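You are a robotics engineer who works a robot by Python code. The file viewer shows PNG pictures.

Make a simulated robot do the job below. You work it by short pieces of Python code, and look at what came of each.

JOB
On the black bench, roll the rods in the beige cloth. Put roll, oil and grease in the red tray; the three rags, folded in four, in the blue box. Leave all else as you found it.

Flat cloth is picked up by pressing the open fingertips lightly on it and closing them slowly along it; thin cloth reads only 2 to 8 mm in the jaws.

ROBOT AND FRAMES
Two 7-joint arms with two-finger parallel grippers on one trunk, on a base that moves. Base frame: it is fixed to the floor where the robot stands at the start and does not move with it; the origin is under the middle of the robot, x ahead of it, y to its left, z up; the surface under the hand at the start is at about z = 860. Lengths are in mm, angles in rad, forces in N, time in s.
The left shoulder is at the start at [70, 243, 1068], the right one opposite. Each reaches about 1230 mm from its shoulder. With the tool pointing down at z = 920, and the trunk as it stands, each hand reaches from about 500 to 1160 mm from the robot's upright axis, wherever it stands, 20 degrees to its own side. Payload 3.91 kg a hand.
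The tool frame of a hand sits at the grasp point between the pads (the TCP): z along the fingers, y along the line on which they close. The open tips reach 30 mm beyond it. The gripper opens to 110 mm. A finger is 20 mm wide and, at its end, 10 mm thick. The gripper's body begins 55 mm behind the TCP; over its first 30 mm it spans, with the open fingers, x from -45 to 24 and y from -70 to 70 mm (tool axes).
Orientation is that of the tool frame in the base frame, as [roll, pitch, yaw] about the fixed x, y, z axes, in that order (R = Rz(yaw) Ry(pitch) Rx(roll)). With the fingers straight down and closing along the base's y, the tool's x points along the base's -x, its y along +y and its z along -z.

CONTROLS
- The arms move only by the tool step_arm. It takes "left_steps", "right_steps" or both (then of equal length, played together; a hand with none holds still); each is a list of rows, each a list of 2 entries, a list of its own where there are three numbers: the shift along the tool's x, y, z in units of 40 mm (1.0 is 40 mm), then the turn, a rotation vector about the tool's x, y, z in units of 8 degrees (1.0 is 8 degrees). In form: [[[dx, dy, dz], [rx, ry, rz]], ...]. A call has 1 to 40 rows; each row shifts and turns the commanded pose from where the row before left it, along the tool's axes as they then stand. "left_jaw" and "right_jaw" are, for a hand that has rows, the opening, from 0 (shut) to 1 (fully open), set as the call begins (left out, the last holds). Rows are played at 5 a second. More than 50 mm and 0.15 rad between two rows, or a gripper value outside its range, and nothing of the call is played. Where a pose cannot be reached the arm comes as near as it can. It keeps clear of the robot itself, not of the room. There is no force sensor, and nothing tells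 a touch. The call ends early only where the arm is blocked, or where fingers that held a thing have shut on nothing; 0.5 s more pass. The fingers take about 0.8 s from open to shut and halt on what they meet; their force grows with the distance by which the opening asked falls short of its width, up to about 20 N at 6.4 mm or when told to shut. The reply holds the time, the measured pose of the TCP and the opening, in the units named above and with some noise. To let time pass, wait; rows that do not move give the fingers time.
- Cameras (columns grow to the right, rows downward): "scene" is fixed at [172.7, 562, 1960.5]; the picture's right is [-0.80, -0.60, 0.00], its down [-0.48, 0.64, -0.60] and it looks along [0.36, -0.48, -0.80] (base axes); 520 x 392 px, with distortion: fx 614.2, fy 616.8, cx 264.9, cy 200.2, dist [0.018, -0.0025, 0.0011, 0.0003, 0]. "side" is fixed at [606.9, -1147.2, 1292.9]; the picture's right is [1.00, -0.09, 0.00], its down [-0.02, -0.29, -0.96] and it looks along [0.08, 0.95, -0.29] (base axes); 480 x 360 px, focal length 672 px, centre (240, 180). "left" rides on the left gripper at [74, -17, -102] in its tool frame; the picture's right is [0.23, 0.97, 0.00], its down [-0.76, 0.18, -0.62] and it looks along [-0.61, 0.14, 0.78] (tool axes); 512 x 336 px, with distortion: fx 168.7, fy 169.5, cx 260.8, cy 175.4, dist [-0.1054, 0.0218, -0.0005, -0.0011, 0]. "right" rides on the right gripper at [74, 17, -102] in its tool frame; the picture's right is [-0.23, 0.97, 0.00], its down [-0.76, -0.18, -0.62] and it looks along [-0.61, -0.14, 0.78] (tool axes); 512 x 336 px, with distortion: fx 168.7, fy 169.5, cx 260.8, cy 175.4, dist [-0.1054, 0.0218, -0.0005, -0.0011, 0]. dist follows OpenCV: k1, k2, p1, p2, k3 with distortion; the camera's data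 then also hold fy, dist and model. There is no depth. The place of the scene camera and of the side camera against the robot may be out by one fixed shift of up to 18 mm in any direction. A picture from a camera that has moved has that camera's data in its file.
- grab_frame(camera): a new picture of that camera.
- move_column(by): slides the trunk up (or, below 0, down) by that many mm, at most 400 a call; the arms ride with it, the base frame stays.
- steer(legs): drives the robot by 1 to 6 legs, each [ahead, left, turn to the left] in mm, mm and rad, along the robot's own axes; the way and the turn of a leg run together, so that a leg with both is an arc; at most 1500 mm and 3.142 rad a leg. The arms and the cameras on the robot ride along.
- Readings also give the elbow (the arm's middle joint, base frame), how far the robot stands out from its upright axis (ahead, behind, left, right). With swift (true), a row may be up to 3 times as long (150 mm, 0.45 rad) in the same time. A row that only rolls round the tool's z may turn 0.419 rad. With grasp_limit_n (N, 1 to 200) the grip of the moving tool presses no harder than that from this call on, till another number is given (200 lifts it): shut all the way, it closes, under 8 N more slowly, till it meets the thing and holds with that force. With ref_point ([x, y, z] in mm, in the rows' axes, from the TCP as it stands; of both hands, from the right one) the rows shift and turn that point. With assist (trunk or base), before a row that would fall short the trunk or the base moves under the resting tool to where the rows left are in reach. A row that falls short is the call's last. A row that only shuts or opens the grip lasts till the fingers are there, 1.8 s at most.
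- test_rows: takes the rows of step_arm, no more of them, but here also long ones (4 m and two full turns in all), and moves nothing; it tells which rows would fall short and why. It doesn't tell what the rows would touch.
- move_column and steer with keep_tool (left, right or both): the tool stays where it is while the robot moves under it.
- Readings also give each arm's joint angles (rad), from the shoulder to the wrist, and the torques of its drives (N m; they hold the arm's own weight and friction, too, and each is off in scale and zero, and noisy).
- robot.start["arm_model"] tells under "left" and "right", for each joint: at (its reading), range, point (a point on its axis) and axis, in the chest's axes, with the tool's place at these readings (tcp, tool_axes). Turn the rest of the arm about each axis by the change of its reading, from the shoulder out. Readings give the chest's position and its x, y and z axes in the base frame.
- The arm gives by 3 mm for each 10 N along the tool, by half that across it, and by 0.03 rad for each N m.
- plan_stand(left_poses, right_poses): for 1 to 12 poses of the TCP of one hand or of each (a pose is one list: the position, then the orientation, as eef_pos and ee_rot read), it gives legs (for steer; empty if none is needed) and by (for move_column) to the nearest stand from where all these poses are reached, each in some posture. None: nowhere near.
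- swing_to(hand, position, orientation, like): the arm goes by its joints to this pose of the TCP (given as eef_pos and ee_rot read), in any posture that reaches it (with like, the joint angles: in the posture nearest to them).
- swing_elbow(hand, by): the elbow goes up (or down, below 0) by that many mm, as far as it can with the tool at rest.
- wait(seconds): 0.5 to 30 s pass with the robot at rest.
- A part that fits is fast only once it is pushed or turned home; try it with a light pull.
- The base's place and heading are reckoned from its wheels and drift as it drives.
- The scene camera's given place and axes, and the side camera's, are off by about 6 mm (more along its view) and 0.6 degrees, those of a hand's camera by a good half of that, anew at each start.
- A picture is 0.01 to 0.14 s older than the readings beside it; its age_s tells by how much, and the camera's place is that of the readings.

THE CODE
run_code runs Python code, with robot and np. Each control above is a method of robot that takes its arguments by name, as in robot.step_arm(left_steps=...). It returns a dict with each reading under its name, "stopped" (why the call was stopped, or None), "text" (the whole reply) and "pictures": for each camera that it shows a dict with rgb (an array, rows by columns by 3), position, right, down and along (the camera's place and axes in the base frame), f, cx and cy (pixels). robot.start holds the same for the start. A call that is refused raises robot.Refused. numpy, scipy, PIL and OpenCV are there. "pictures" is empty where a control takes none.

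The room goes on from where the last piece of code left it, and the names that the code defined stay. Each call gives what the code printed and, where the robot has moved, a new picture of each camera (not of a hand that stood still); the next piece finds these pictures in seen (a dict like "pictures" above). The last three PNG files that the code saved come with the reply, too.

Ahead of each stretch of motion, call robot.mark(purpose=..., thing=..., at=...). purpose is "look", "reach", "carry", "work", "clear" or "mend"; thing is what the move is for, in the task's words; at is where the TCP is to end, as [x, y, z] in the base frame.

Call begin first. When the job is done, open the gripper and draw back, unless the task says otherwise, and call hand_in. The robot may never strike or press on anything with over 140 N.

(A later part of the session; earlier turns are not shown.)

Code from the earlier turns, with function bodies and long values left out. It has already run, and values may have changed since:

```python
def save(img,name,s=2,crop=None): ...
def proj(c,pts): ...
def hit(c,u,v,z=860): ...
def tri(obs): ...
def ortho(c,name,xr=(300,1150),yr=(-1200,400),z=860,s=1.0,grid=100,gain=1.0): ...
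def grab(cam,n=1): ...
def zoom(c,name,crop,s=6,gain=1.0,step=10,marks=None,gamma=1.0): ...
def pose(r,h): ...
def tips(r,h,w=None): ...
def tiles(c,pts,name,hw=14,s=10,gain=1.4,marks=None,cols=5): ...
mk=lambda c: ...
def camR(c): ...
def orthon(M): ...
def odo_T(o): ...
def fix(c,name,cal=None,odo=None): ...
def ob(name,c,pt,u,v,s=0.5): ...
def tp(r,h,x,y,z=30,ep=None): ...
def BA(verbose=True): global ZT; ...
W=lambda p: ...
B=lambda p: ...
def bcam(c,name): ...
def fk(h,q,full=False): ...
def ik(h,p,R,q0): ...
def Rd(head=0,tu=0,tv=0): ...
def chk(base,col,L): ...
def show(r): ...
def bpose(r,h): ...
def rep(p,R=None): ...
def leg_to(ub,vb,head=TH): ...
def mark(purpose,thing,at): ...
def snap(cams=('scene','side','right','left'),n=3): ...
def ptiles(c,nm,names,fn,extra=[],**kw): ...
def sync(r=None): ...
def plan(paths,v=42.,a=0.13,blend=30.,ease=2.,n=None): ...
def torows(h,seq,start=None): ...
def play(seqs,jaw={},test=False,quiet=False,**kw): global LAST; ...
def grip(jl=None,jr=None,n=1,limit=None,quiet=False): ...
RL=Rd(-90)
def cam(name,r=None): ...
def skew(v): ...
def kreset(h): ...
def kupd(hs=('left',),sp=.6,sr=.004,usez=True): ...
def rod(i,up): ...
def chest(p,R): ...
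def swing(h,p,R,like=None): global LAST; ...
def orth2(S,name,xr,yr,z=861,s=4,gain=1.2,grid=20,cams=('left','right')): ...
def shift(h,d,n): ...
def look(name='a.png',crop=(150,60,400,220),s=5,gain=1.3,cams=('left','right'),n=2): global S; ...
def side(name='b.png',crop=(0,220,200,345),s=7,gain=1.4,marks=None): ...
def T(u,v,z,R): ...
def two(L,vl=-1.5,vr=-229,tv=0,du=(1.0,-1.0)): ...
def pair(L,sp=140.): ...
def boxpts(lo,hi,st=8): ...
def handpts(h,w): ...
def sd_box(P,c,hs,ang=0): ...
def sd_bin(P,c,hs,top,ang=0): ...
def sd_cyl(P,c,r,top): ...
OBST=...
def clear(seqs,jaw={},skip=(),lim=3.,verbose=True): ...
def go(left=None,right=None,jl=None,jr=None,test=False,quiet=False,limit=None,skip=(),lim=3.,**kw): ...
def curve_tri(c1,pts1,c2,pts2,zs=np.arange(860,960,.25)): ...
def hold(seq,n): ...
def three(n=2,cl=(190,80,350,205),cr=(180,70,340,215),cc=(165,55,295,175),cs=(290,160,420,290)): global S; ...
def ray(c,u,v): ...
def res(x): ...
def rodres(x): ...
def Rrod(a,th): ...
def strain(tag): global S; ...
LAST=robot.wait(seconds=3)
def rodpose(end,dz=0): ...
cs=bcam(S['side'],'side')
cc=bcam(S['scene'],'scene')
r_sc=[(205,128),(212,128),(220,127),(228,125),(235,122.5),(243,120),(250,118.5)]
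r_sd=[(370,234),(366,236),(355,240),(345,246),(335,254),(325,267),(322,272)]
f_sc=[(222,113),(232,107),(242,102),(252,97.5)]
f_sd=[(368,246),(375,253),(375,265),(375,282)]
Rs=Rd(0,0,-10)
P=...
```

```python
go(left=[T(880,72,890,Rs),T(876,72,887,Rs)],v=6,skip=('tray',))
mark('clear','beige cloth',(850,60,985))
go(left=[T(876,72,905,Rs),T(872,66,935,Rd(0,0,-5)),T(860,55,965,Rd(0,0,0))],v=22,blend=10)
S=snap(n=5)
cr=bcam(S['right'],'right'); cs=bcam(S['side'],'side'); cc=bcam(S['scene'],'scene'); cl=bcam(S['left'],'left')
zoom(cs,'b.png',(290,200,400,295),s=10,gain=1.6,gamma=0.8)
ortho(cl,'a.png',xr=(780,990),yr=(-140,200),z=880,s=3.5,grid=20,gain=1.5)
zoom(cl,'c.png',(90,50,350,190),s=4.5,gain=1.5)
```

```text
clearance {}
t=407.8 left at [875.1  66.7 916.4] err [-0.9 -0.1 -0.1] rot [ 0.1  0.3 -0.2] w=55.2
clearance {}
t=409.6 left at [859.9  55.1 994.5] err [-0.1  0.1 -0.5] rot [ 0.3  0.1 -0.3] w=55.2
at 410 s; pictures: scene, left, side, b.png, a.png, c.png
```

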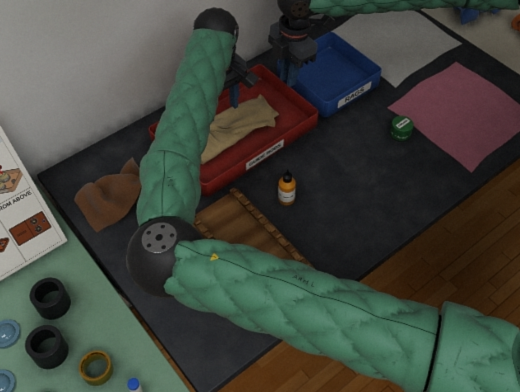

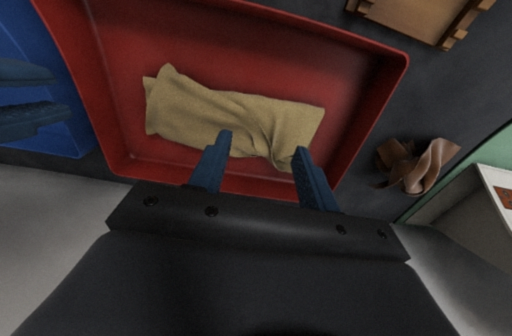

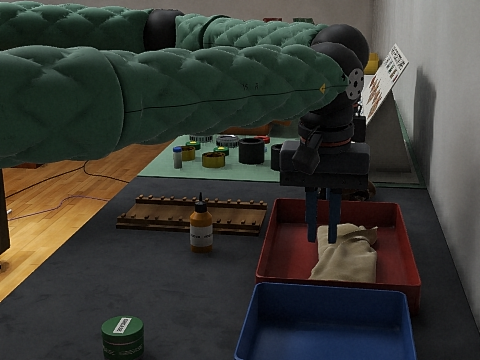

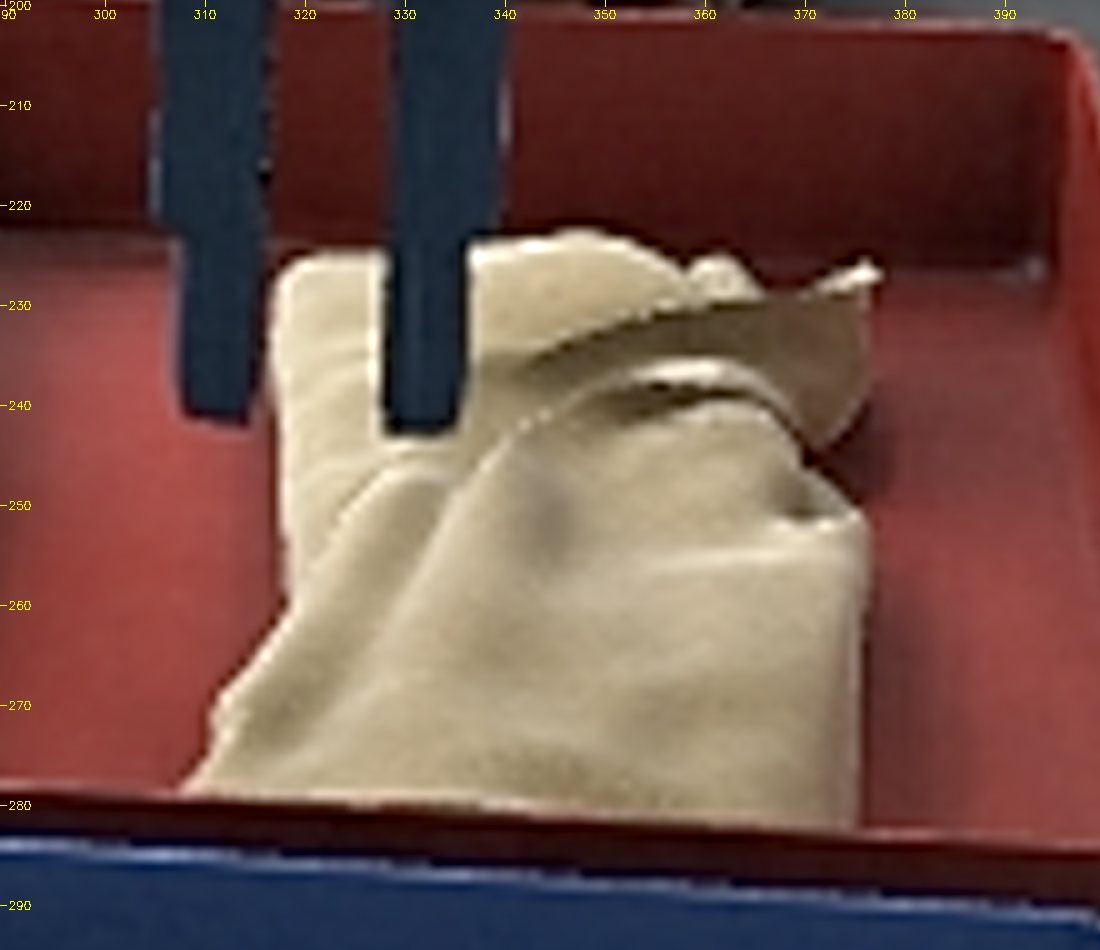

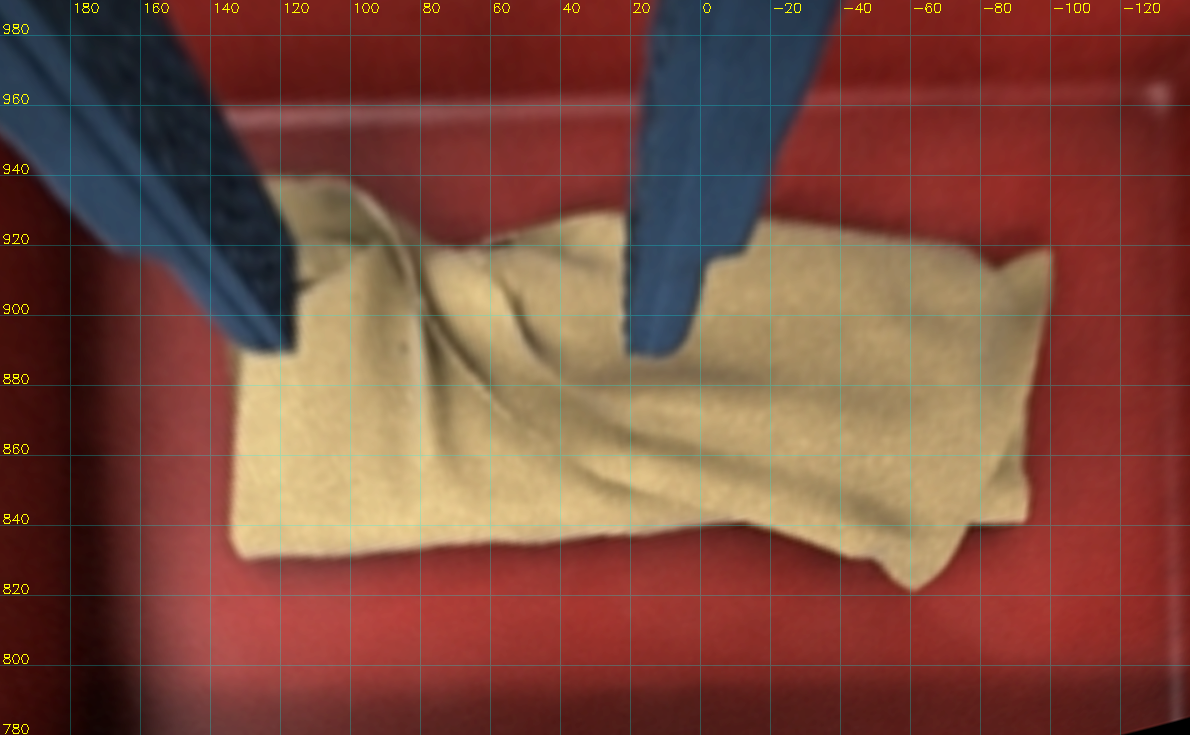

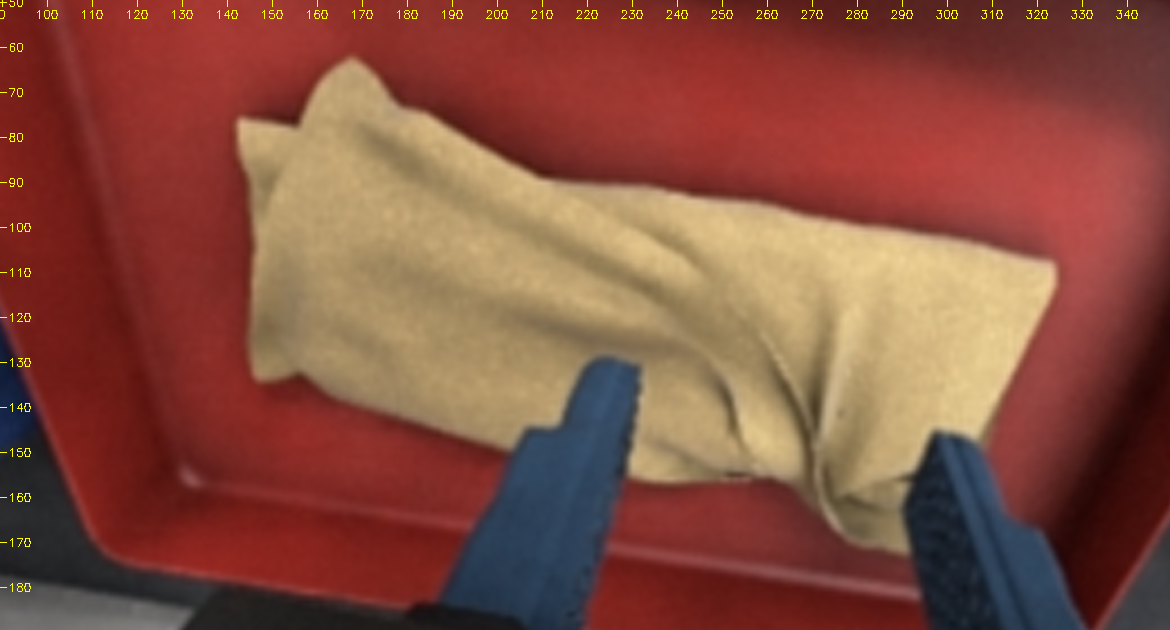

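```python
zoom(cc,'a.png',(265,160,315,215),s=14,gain=1.5)
zoom(cs,'b.png',(175,185,230,260),s=12,gain=1.8,gamma=0.8)
zoom(cc,'c.png',(380,105,425,150),s=14,gain=1.8)
for P_ in ([645,46,960],[645,46,860],[621,-288,898],[621,-288,860]):
    print(P_,proj(cc,np.array(P_,float)),proj(cs,np.array(P_,float)))
```

```text
[645, 46, 960] [287.3 169.5] [200.1 191.3]
[645, 46, 860] [285.9 198.2] [201.3 248.2]
[621, -288, 898] [402.9 122.5] [121.2 324.9]
[621, -288, 860] [399.9 133.6] [122.9 353. ]
at 410 s; pictures: a.png, b.png, c.png
```

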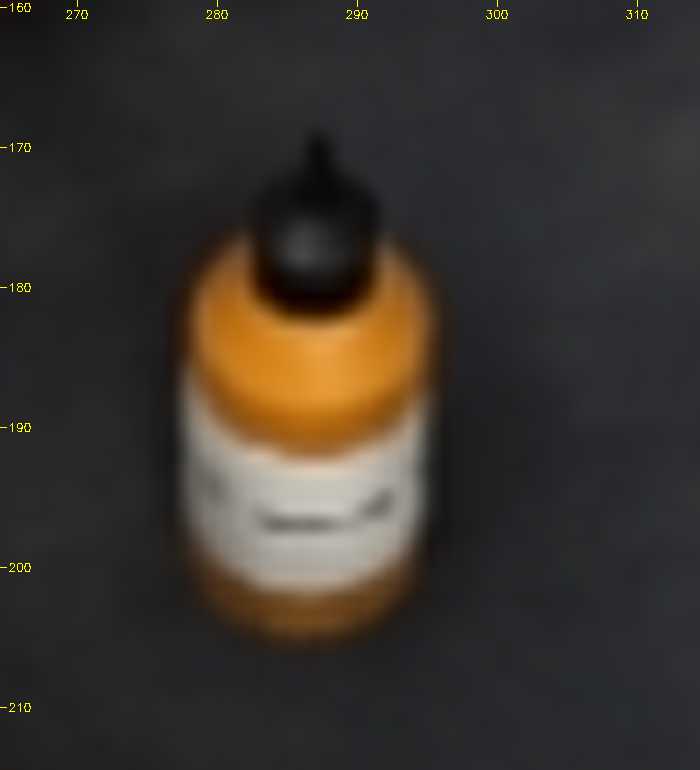

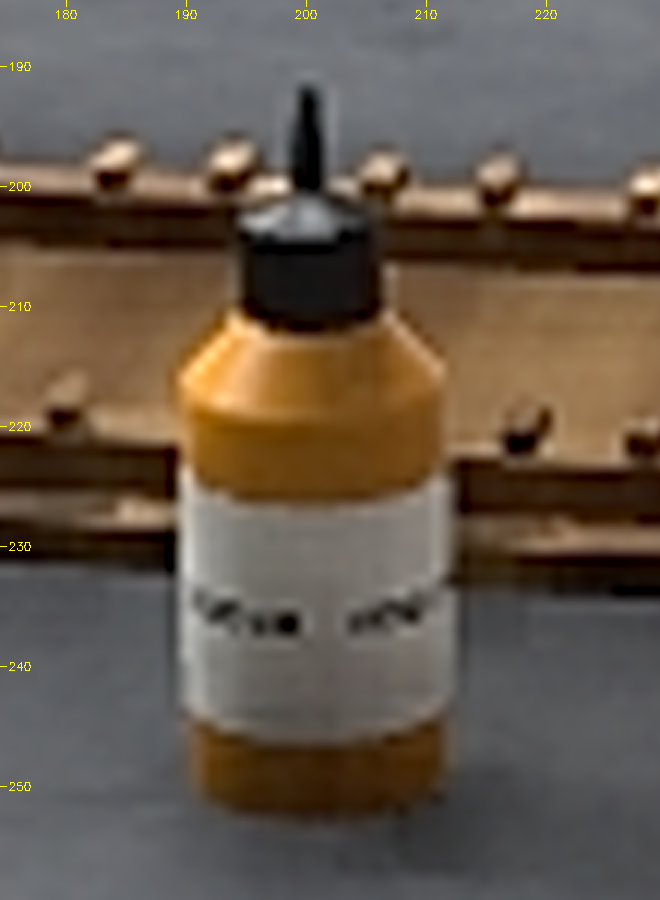

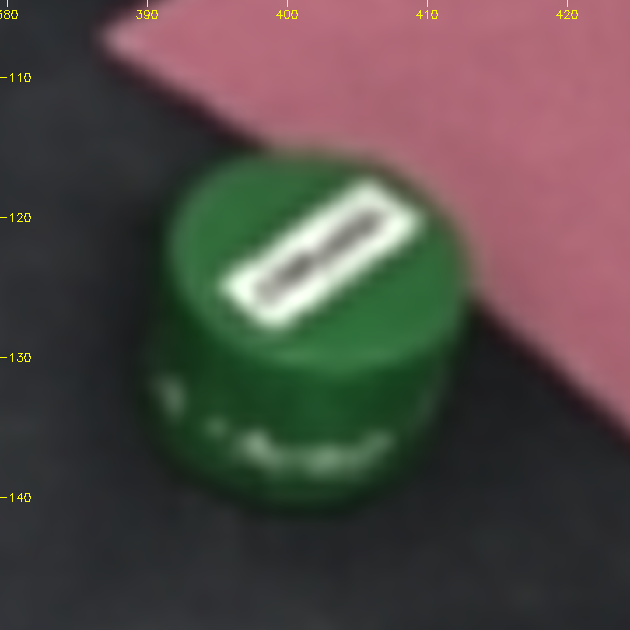

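```python
R0=Rd(0,0,0)
mark('reach','oil',(645,46,914))
Lp=[T(780,49,958,R0),T(700,46,935,R0),T(650,46,903,R0),T(645,46,884,R0)]
Rp=[T(770,-190,955,Rd(58,0,-2)),T(670,-265,940,Rd(18,0,0)),T(622,-288,912,R0),T(621,-288,869,R0)]
go(left=Lp,right=Rp,jl=66,jr=78,v=30,a=0.14,blend=15,skip=('oil','grease'),test=True)
go(left=Lp,right=Rp,jl=66,jr=78,v=30,a=0.14,blend=15,skip=('oil','grease'))
look('a.png',(150,70,380,215),s=4,gain=1.5)
```

```text
clearance {}
15 rows: every row is in reach
clearance {}
t=413.7 left at [644.6  46.9 913.6] err [-0.4  0.9 -0.4] rot [0.3 0.2 0.2] w=66.2
t=413.7 right at [ 621.1 -287.3  897.6] err [ 0.1  0.7 -1.4] rot [ 0.4 -0.2  0.1] w=78.0
at 414 s; pictures: scene, right, left, side, a.png
```

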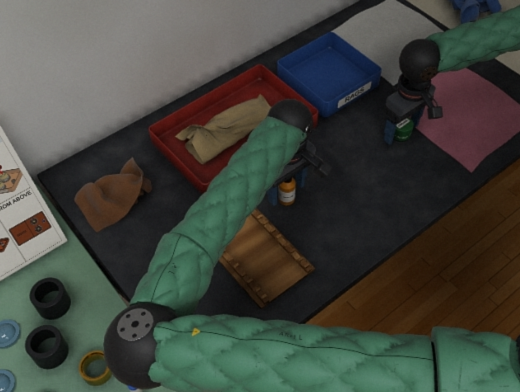

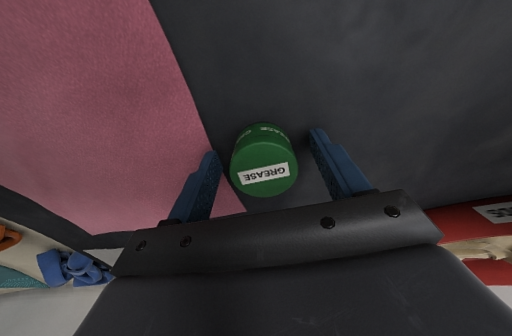

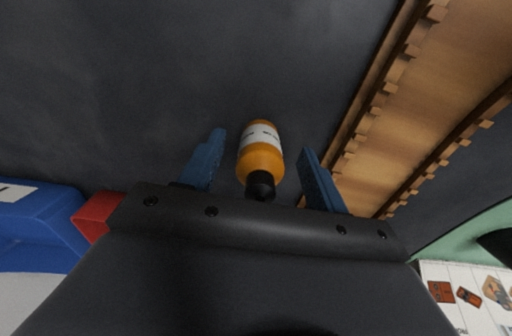

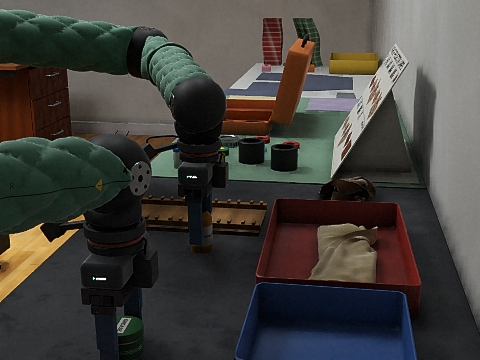

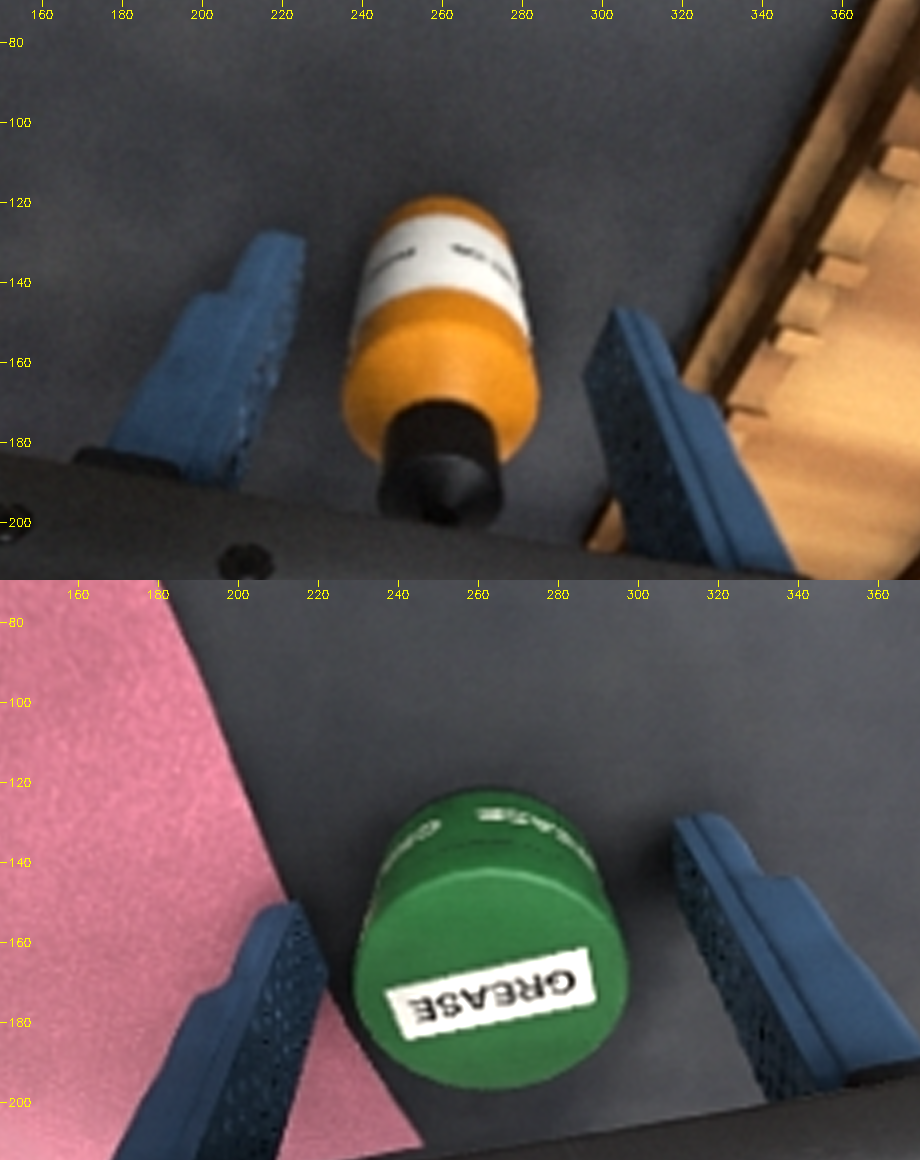

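```python
cr=bcam(S['right'],'right'); cl=bcam(S['left'],'left')
pts=np.array([hit(cr,u,v,898)[:2] for u,v in ((263,142),(297,168),(264,196.5),(229,170),(240,150),(287,150))])
A_=np.c_[2*pts,np.ones(len(pts))]; s_=np.linalg.lstsq(A_,(pts**2).sum(1),rcond=None)[0]; print('tin',s_[:2].round(1),2*np.sqrt(s_[2]+s_[0]**2+s_[1]**2))
print('oil',hit(cl,260,168,916).round(1))
if np.hypot(s_[0]-621,s_[1]+288)<4:
    grip(jl=0,jr=0,limit=15)
    print(LAST['left_gripper_width'],LAST['right_gripper_width'])
```

```text
tin [ 622.3 -287.4] 48.52847551490056
oil [642.7  45.  916. ]
t=415.5 left at [644.2  46.3 913.7] err [-0.8  0.3 -0.3] rot [0.2 0.2 0.2] w=35.0
t=415.5 right at [ 621.  -287.3  897.8] err [-0.   0.7 -1.2] rot [ 0.2 -0.3  0.1] w=49.0
35.0 49.0
at 416 s; pictures: scene, right, left, side
```

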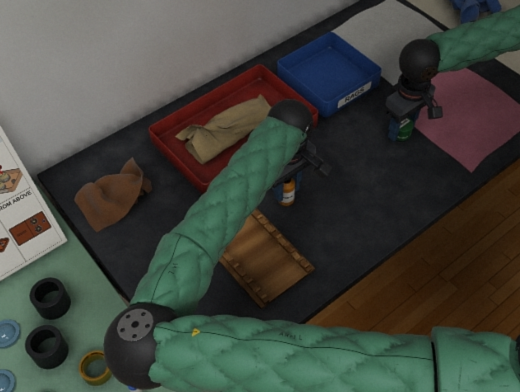

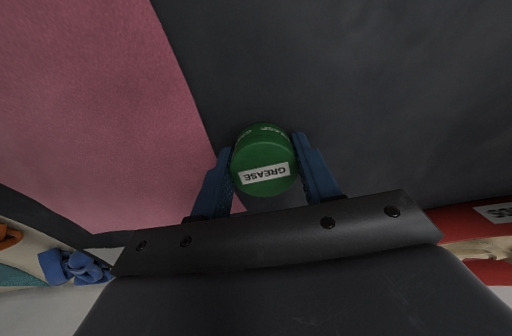

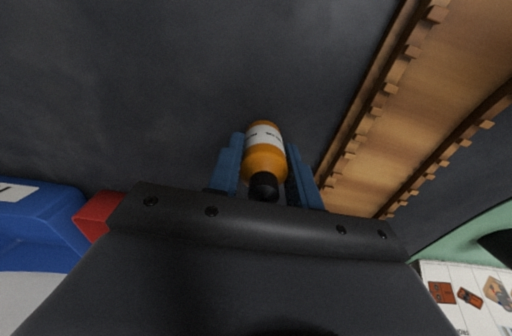

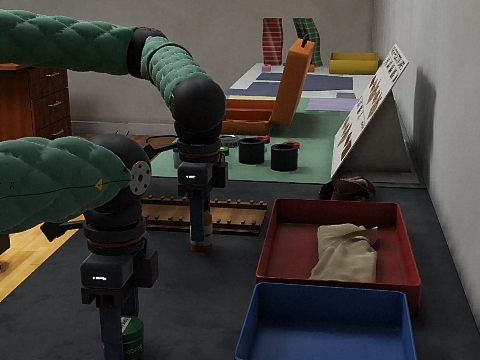

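```python
mark('carry','oil',(792,95,918))
Lp=[T(648,47,925,R0),T(690,62,956,R0),T(770,90,958,R0),T(792,95,935,R0),T(792,95,891,R0)]
Rp=[T(623,-286,905,R0),T(665,-235,938,R0),T(740,-150,944,R0),T(783,-98,942,R0),T(793,-86,925,R0)]
go(left=Lp,right=Rp,v=28,blend=20,skip=('oil','grease'))
look('a.png',(130,50,400,215),s=3.6,gain=1.5)
```

```text
clearance {}
t=419.3 left at [792.1  94.9 920.2] err [ 0.1 -0.1 -0.8] rot [0.1 0.2 0.2] w=35.0
t=419.3 right at [793.4 -86.5 954.9] err [ 0.4 -0.5 -0.1] rot [ 0.1 -0.3  0.1] w=49.0
at 419 s; pictures: scene, right, left, side, a.png
```

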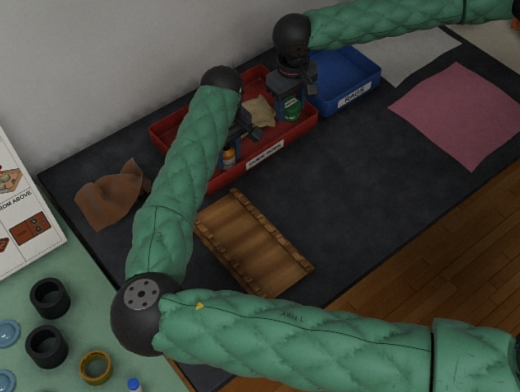

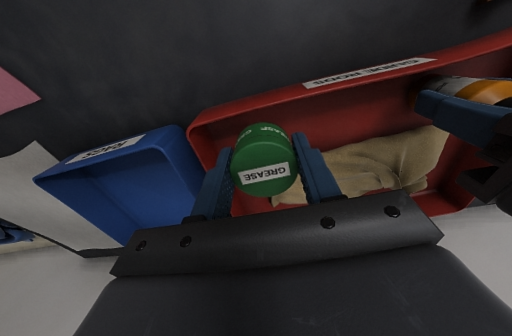

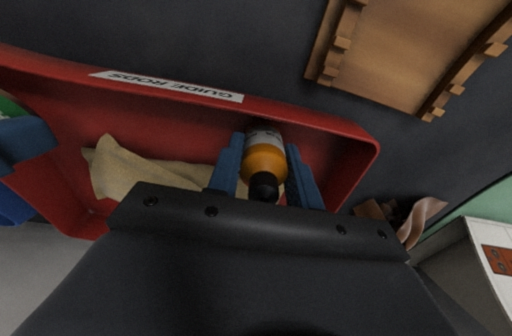

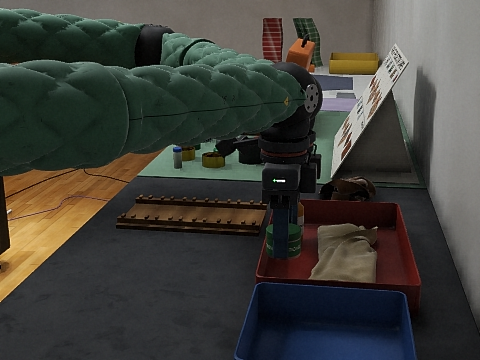

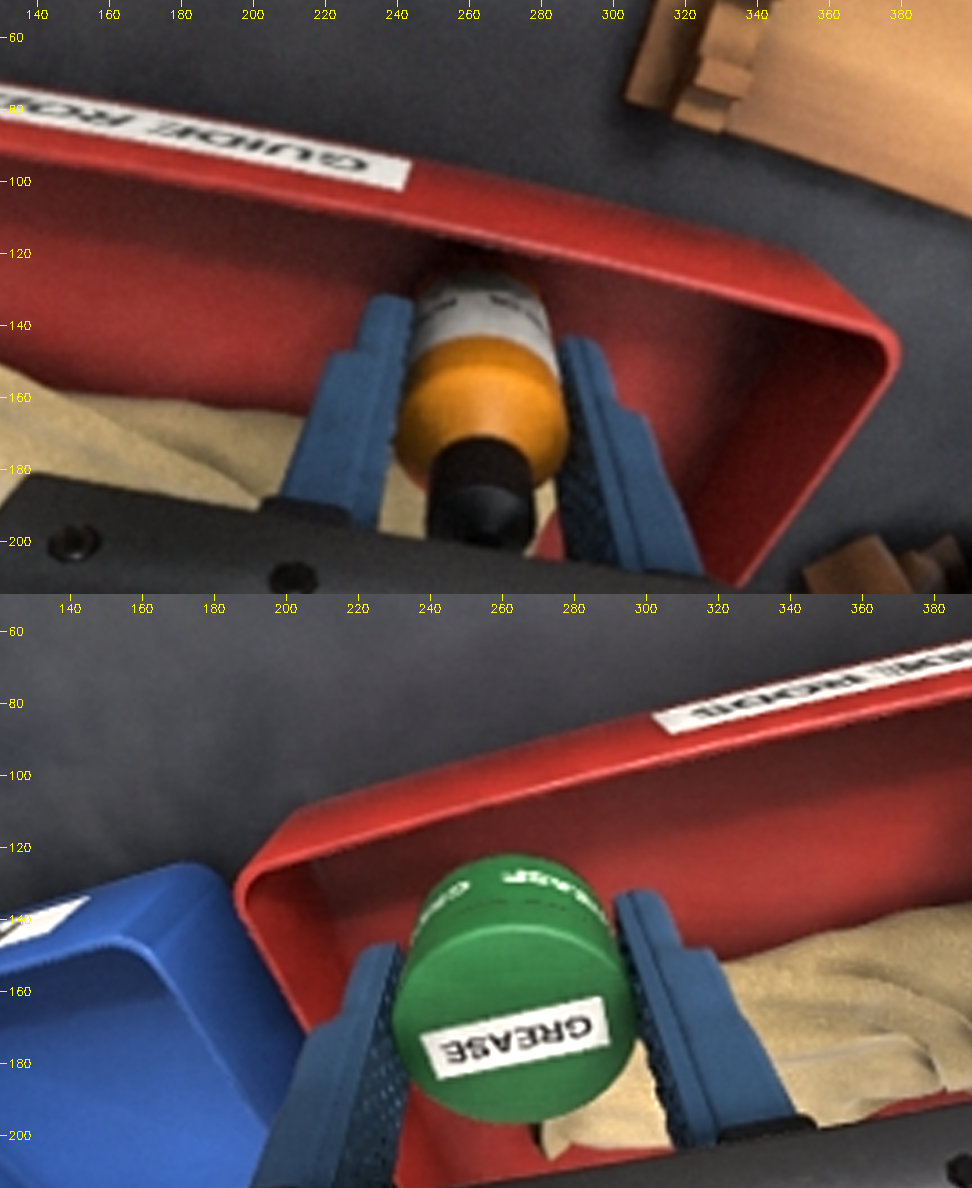

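```python
go(left=[T(792,95,887.8,R0)],v=4,skip=('oil','grease'))
mark('carry','grease',(795,-88,902))
go(left=[T(792,95,887.8,R0)],right=[T(795,-88,885,R0),T(795,-88,871.3,R0)],jl=58,v=[14,6],skip=('oil','grease','tray'))
mark('clear','grease',(795,-88,960))
grip(jr=66,limit=200)
S=snap(n=2)
cr=bcam(S['right'],'right'); cs=bcam(S['side'],'side'); cc=bcam(S['scene'],'scene'); cl=bcam(S['left'],'left')
look('a.png',(130,50,400,215),s=3.6,gain=1.5)
zoom(cc,'c.png',(60,140,170,245),s=10,gain=1.8)
```

```text
clearance {}
t=420.2 left at [791.7  95.3 917.5] err [-0.3  0.3 -0.3] rot [0.1 0.2 0.2] w=35.0
Traceback (most recent call last):
  File "code158", line 3, in <module>
    go(left=[T(792,95,887.8,R0)],right=[T(795,-88,885,R0),T(795,-88,871.3,R0)],jl=58,v=[14,6],skip=('oil','grease','tray'))
    ~~^^^^^^^^^^^^^^^^^^^^^^^^^^^^^^^^^^^^^^^^^^^^^^^^^^^^^^^^^^^^^^^^^^^^^^^^^^^^^^^^^^^^^^^^^^^^^^^^^^^^^^^^^^^^^^^^^^^^^
  File "code51", line 43, in go
    sq=plan(paths,**kw);ok=clear(sq,jaw,skip,lim)
  File "code10", line 23, in plan
    vs=np.broadcast_to(v,(m,));bl=np.broadcast_to(blend,(m,))
ValueError: operands could not be broadcast together with remapped shapes [original->remapped]: (2,)  and requested shape (1,)
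at 420 s; pictures: scene, side
```

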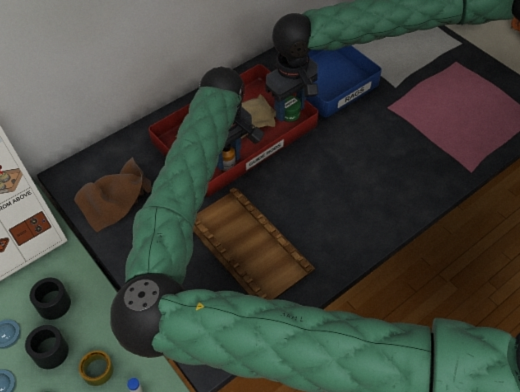

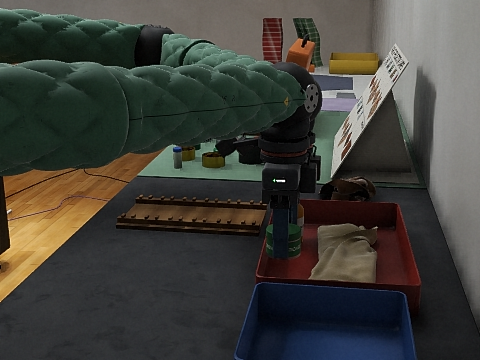

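```python
mark('carry','grease',(795,-88,902))
go(left=[T(792,95,887.8,R0)]*2,right=[T(795,-88,885,R0),T(795,-88,871.3,R0)],jl=58,v=[14,6],skip=('oil','grease','tray'))
mark('clear','grease',(795,-88,960))
grip(jr=66,limit=200)
look('a.png',(130,50,400,215),s=3.6,gain=1.5)
S=snap(n=5)
cr=bcam(S['right'],'right'); cs=bcam(S['side'],'side'); cc=bcam(S['scene'],'scene'); cl=bcam(S['left'],'left')
zoom(cc,'c.png',(60,140,170,245),s=10,gain=1.8)
zoom(cs,'b.png',(305,165,390,210),s=13,gain=2.2,gamma=0.8)
```

```text
clearance {}
t=422.1 left at [791.5  94.6 917.7] err [-0.5 -0.4 -0.1] rot [0.  0.2 0.2] w=58.0
t=422.1 right at [795.5 -87.5 901.6] err [0.5 0.5 0.3] rot [ 0.1 -0.3  0.1] w=49.0
t=422.7 right at [795.5 -88.3 901. ] err [ 0.5 -0.3 -0.3] rot [ 0.1 -0.2  0.1] w=66.0
at 423 s; pictures: scene, right, left, side, a.png, c.png, b.png
```

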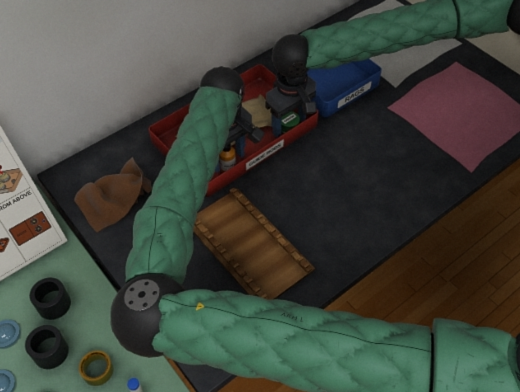

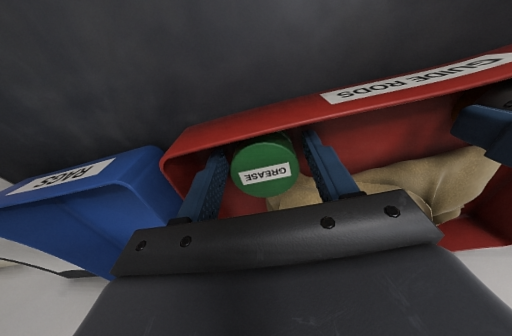

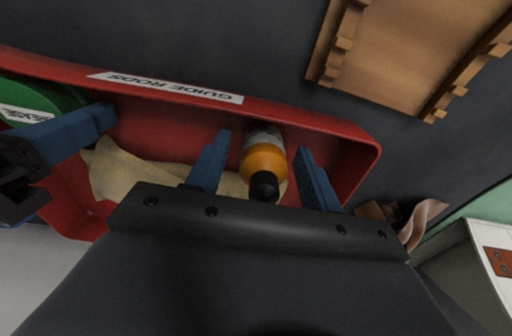

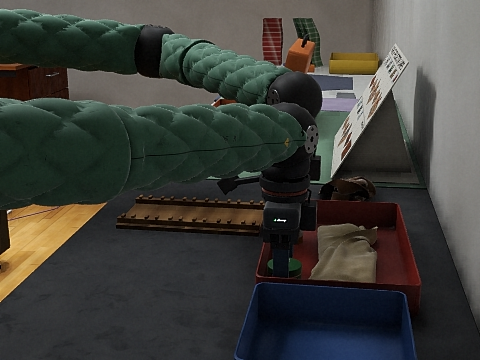

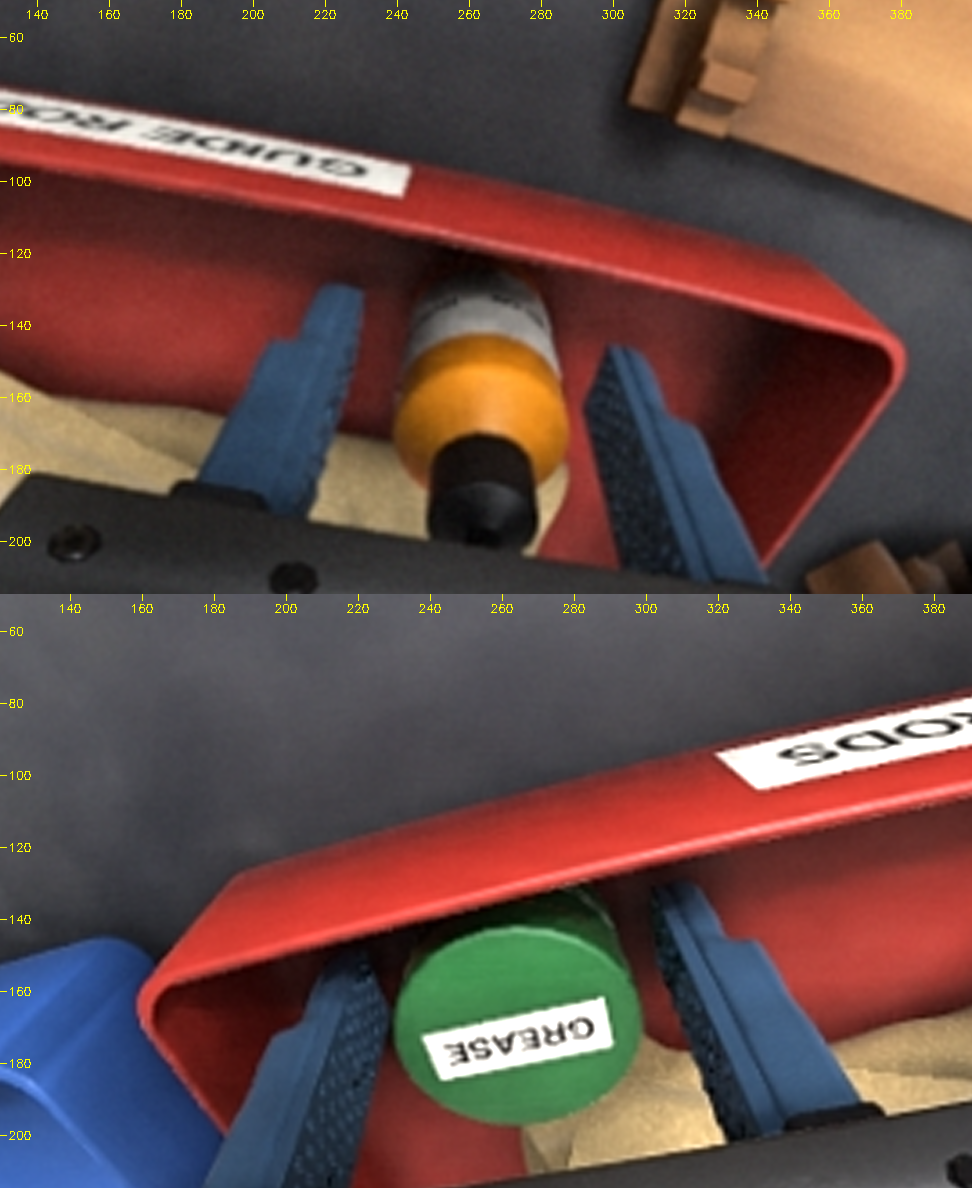

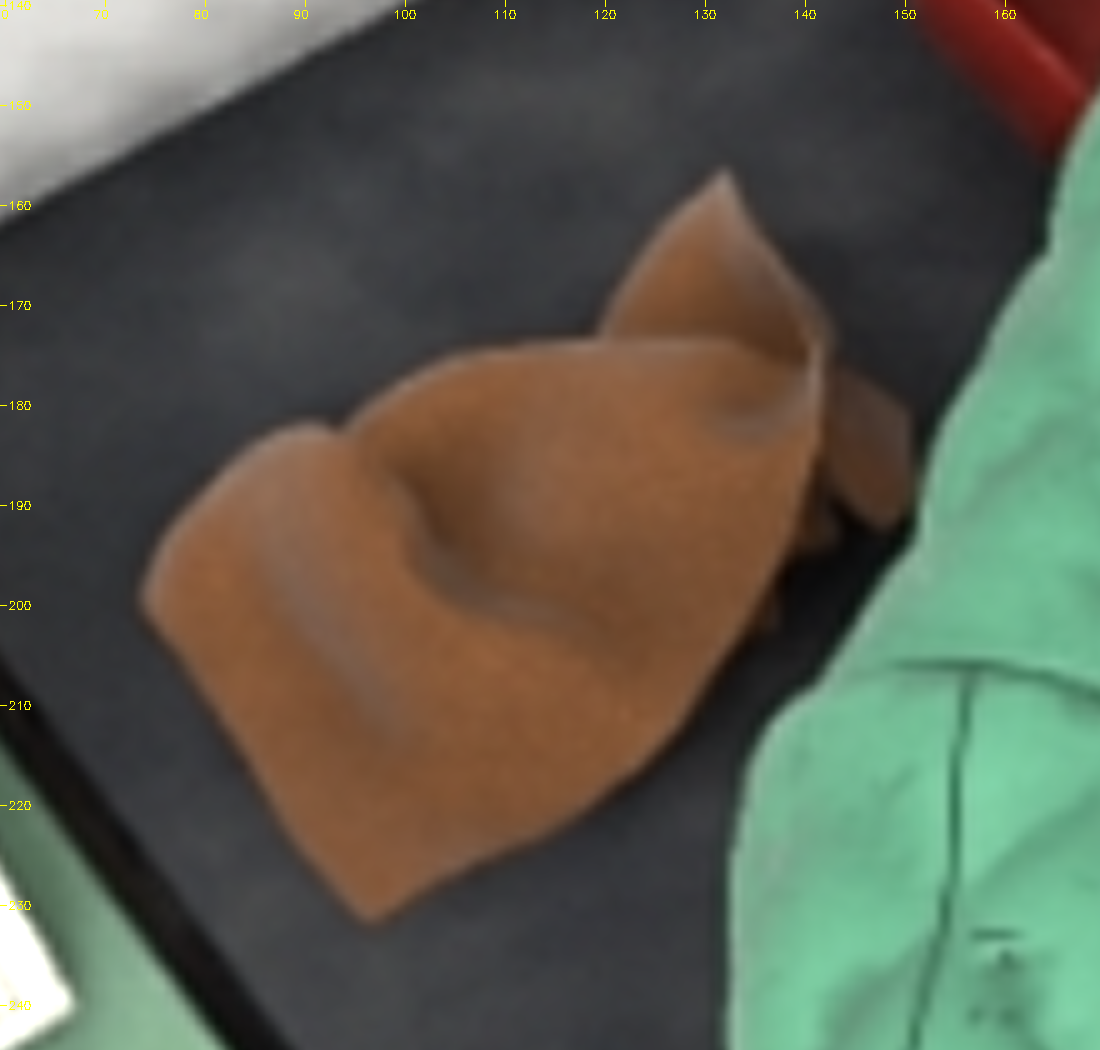

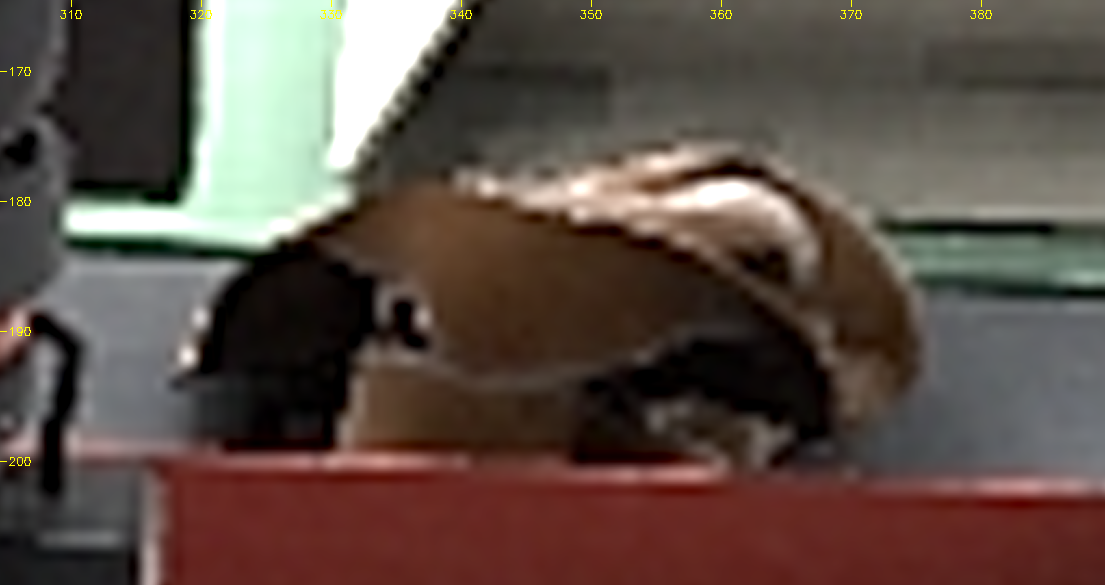

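```python
print('C1',tri([(cc,96.5,232),(cs,318,194)]), hit(cc,96.5,232,862).round(1))
OBST['oil']=lambda P:sd_cyl(P,792,95,18.5,864,964) if False else np.full(len(P),999.)
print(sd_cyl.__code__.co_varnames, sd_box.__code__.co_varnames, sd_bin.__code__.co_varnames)
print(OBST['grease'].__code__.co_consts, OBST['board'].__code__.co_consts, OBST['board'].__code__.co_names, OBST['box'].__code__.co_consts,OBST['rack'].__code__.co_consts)
```

```text
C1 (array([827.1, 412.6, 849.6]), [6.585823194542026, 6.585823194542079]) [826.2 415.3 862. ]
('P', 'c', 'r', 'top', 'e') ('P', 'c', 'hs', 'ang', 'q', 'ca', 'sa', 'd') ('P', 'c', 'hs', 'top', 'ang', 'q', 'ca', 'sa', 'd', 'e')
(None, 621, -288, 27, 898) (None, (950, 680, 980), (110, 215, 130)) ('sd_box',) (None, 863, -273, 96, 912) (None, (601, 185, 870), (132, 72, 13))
at 423 s; pictures: none, as the robot has not moved
```

```python
OBST['oil']=lambda P:sd_cyl(P,(792,95),19,964)
OBST['grease']=lambda P:sd_cyl(P,(796,-88),26,902)
mark('clear','oil',(792,95,1005))
Lp=[T(792,95,935,R0),T(792,97,976,R0),T(797,170,985,Rd(-25,0,0)),T(818,350,960,Rd(-80,0,0)),T(826,404,930,RL)]
Rp=[T(795,-88,900,R0),T(793,-90,930,R0),T(765,-130,955,Rd(12,0,0)),T(700,-220,975,Rd(45,0,0)),T(680,-250,980,Rd(55,0,0))]
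mark('reach','brown rag',(826,404,960))
go(left=Lp,right=Rp,v=[25,30,40,42,30],a=0.14,blend=14,skip=('oil','grease'),test=True)
go(left=Lp,right=Rp,v=[25,30,40,42,30],a=0.14,blend=14,skip=('oil','grease'))
S=snap(n=5)
cr=bcam(S['right'],'right'); cs=bcam(S['side'],'side'); cc=bcam(S['scene'],'scene'); cl=bcam(S['left'],'left')
zoom(cl,'a.png',(200,70,400,215),s=6,gain=2.0,gamma=0.8)
ortho(cl,'b.png',xr=(780,980),yr=(260,470),z=862,s=5,grid=20,gain=2.0)
```

```text
clearance {('left', 'board'): (6.1, 17), ('right', 'tray'): (13.5, 1)}
18 rows: every row is in reach
clearance {('left', 'board'): (6.1, 17), ('right', 'tray'): (13.5, 1)}
t=426.9 left at [826.5 404.1 959.7] err [ 0.5  0.1 -0.3] rot [ 0.  -0.   0.1] w=58.0
t=426.9 right at [ 680.2 -250.5 1008.5] err [ 0.2 -0.5 -1.5] rot [ 0.4  0.  -0.1] w=66.0
at 427 s; pictures: scene, right, left, side, a.png, b.png
```

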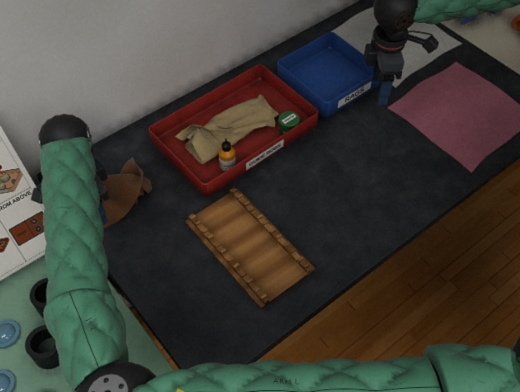

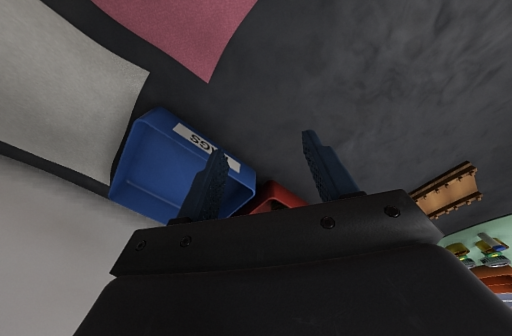

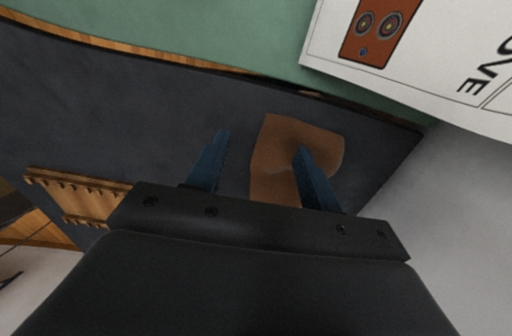

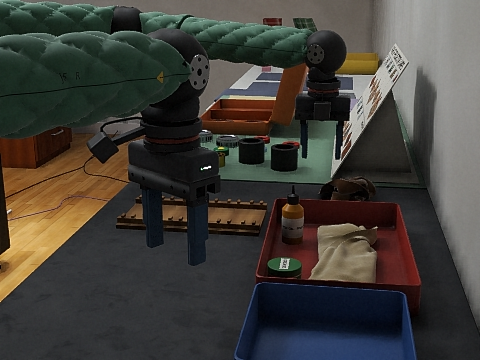

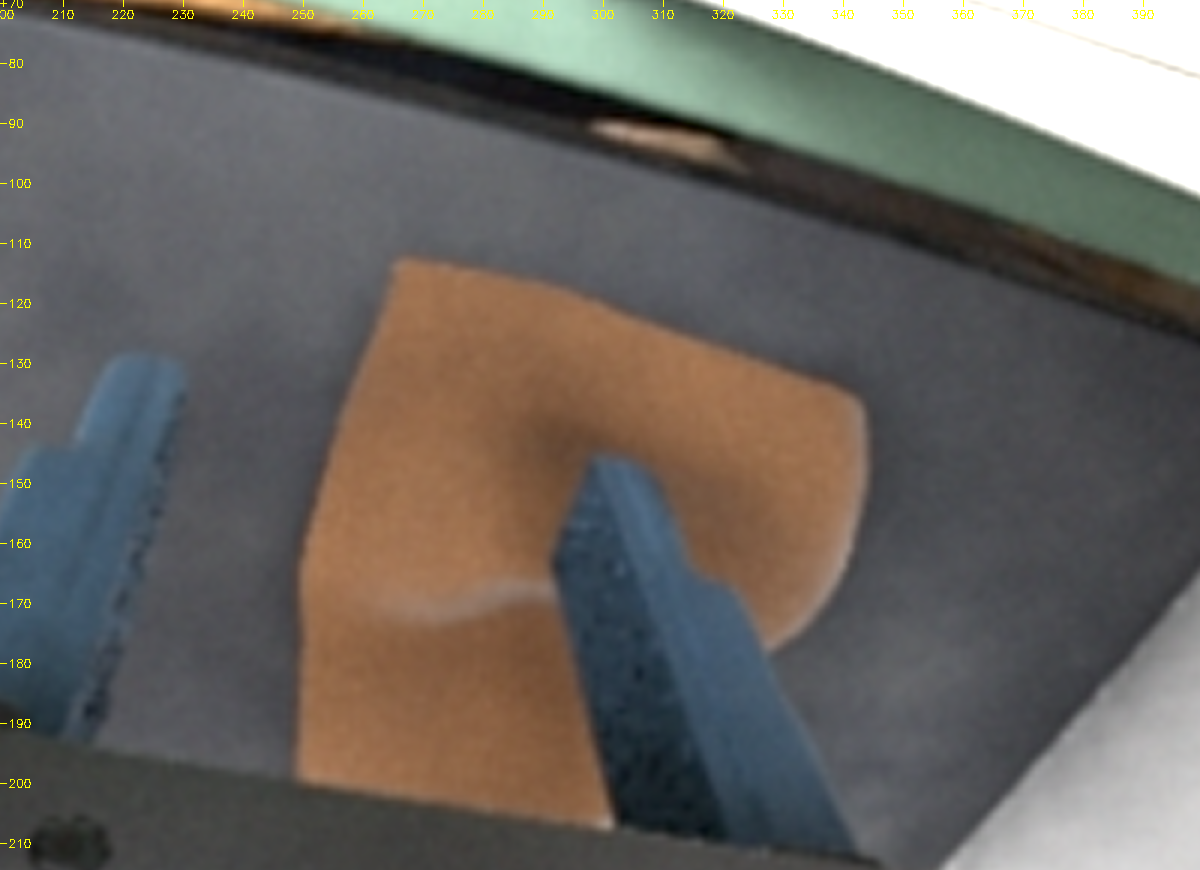

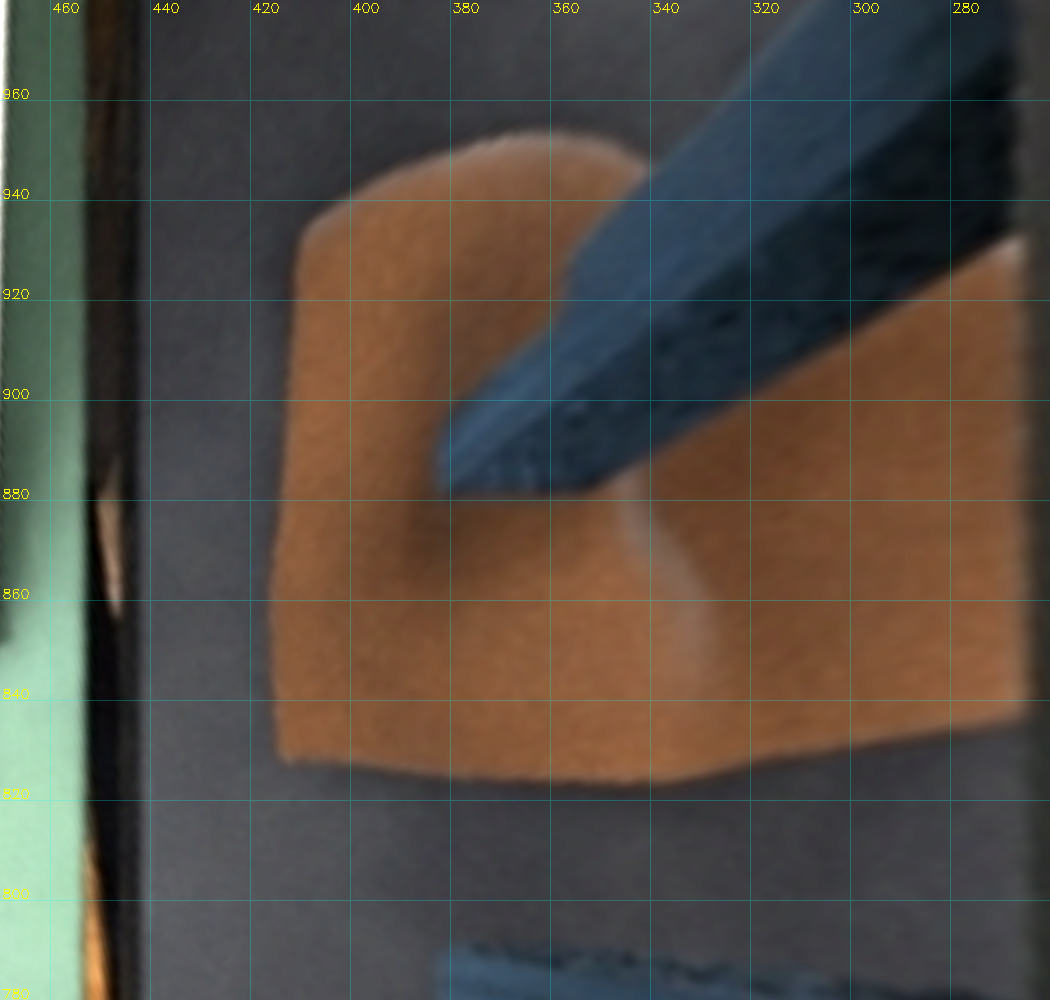

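```python
kupd(['left','right'])
Rp_=Rd(-90,-2.5,0)
mark('reach','brown rag',(836,404,890))
go(left=[T(836.5,404.5,885,Rp_),T(836.5,404.5,859.3,Rp_)],jl=22,v=[20,9],blend=8,skip=('board',))
def pinch(d={}, n=6, lim=8):
    sq={h:hold(shift(h,np.array(x,float),n),2) for h,x in d.items()}
    play(sq,jaw={h:0 for h in d},grasp_limit_n=lim)
pinch({'left':(5,0,0)})
look('a.png',(200,90,360,200),s=7,gain=2.0,cams=('left',))
```

```text
clearance {}
t=428.7 left at [834.9 404.3 890.9] err [-0.2 -0.2  1.6] rot [ 0.   0.4 -0. ] w=23.0
t=431.4 left at [839.2 404.2 892.4] err [-1.  -0.3  3.1] rot [ 0.1 -0.1 -0.1] w=6.0
at 431 s; pictures: scene, left, side, a.png
```

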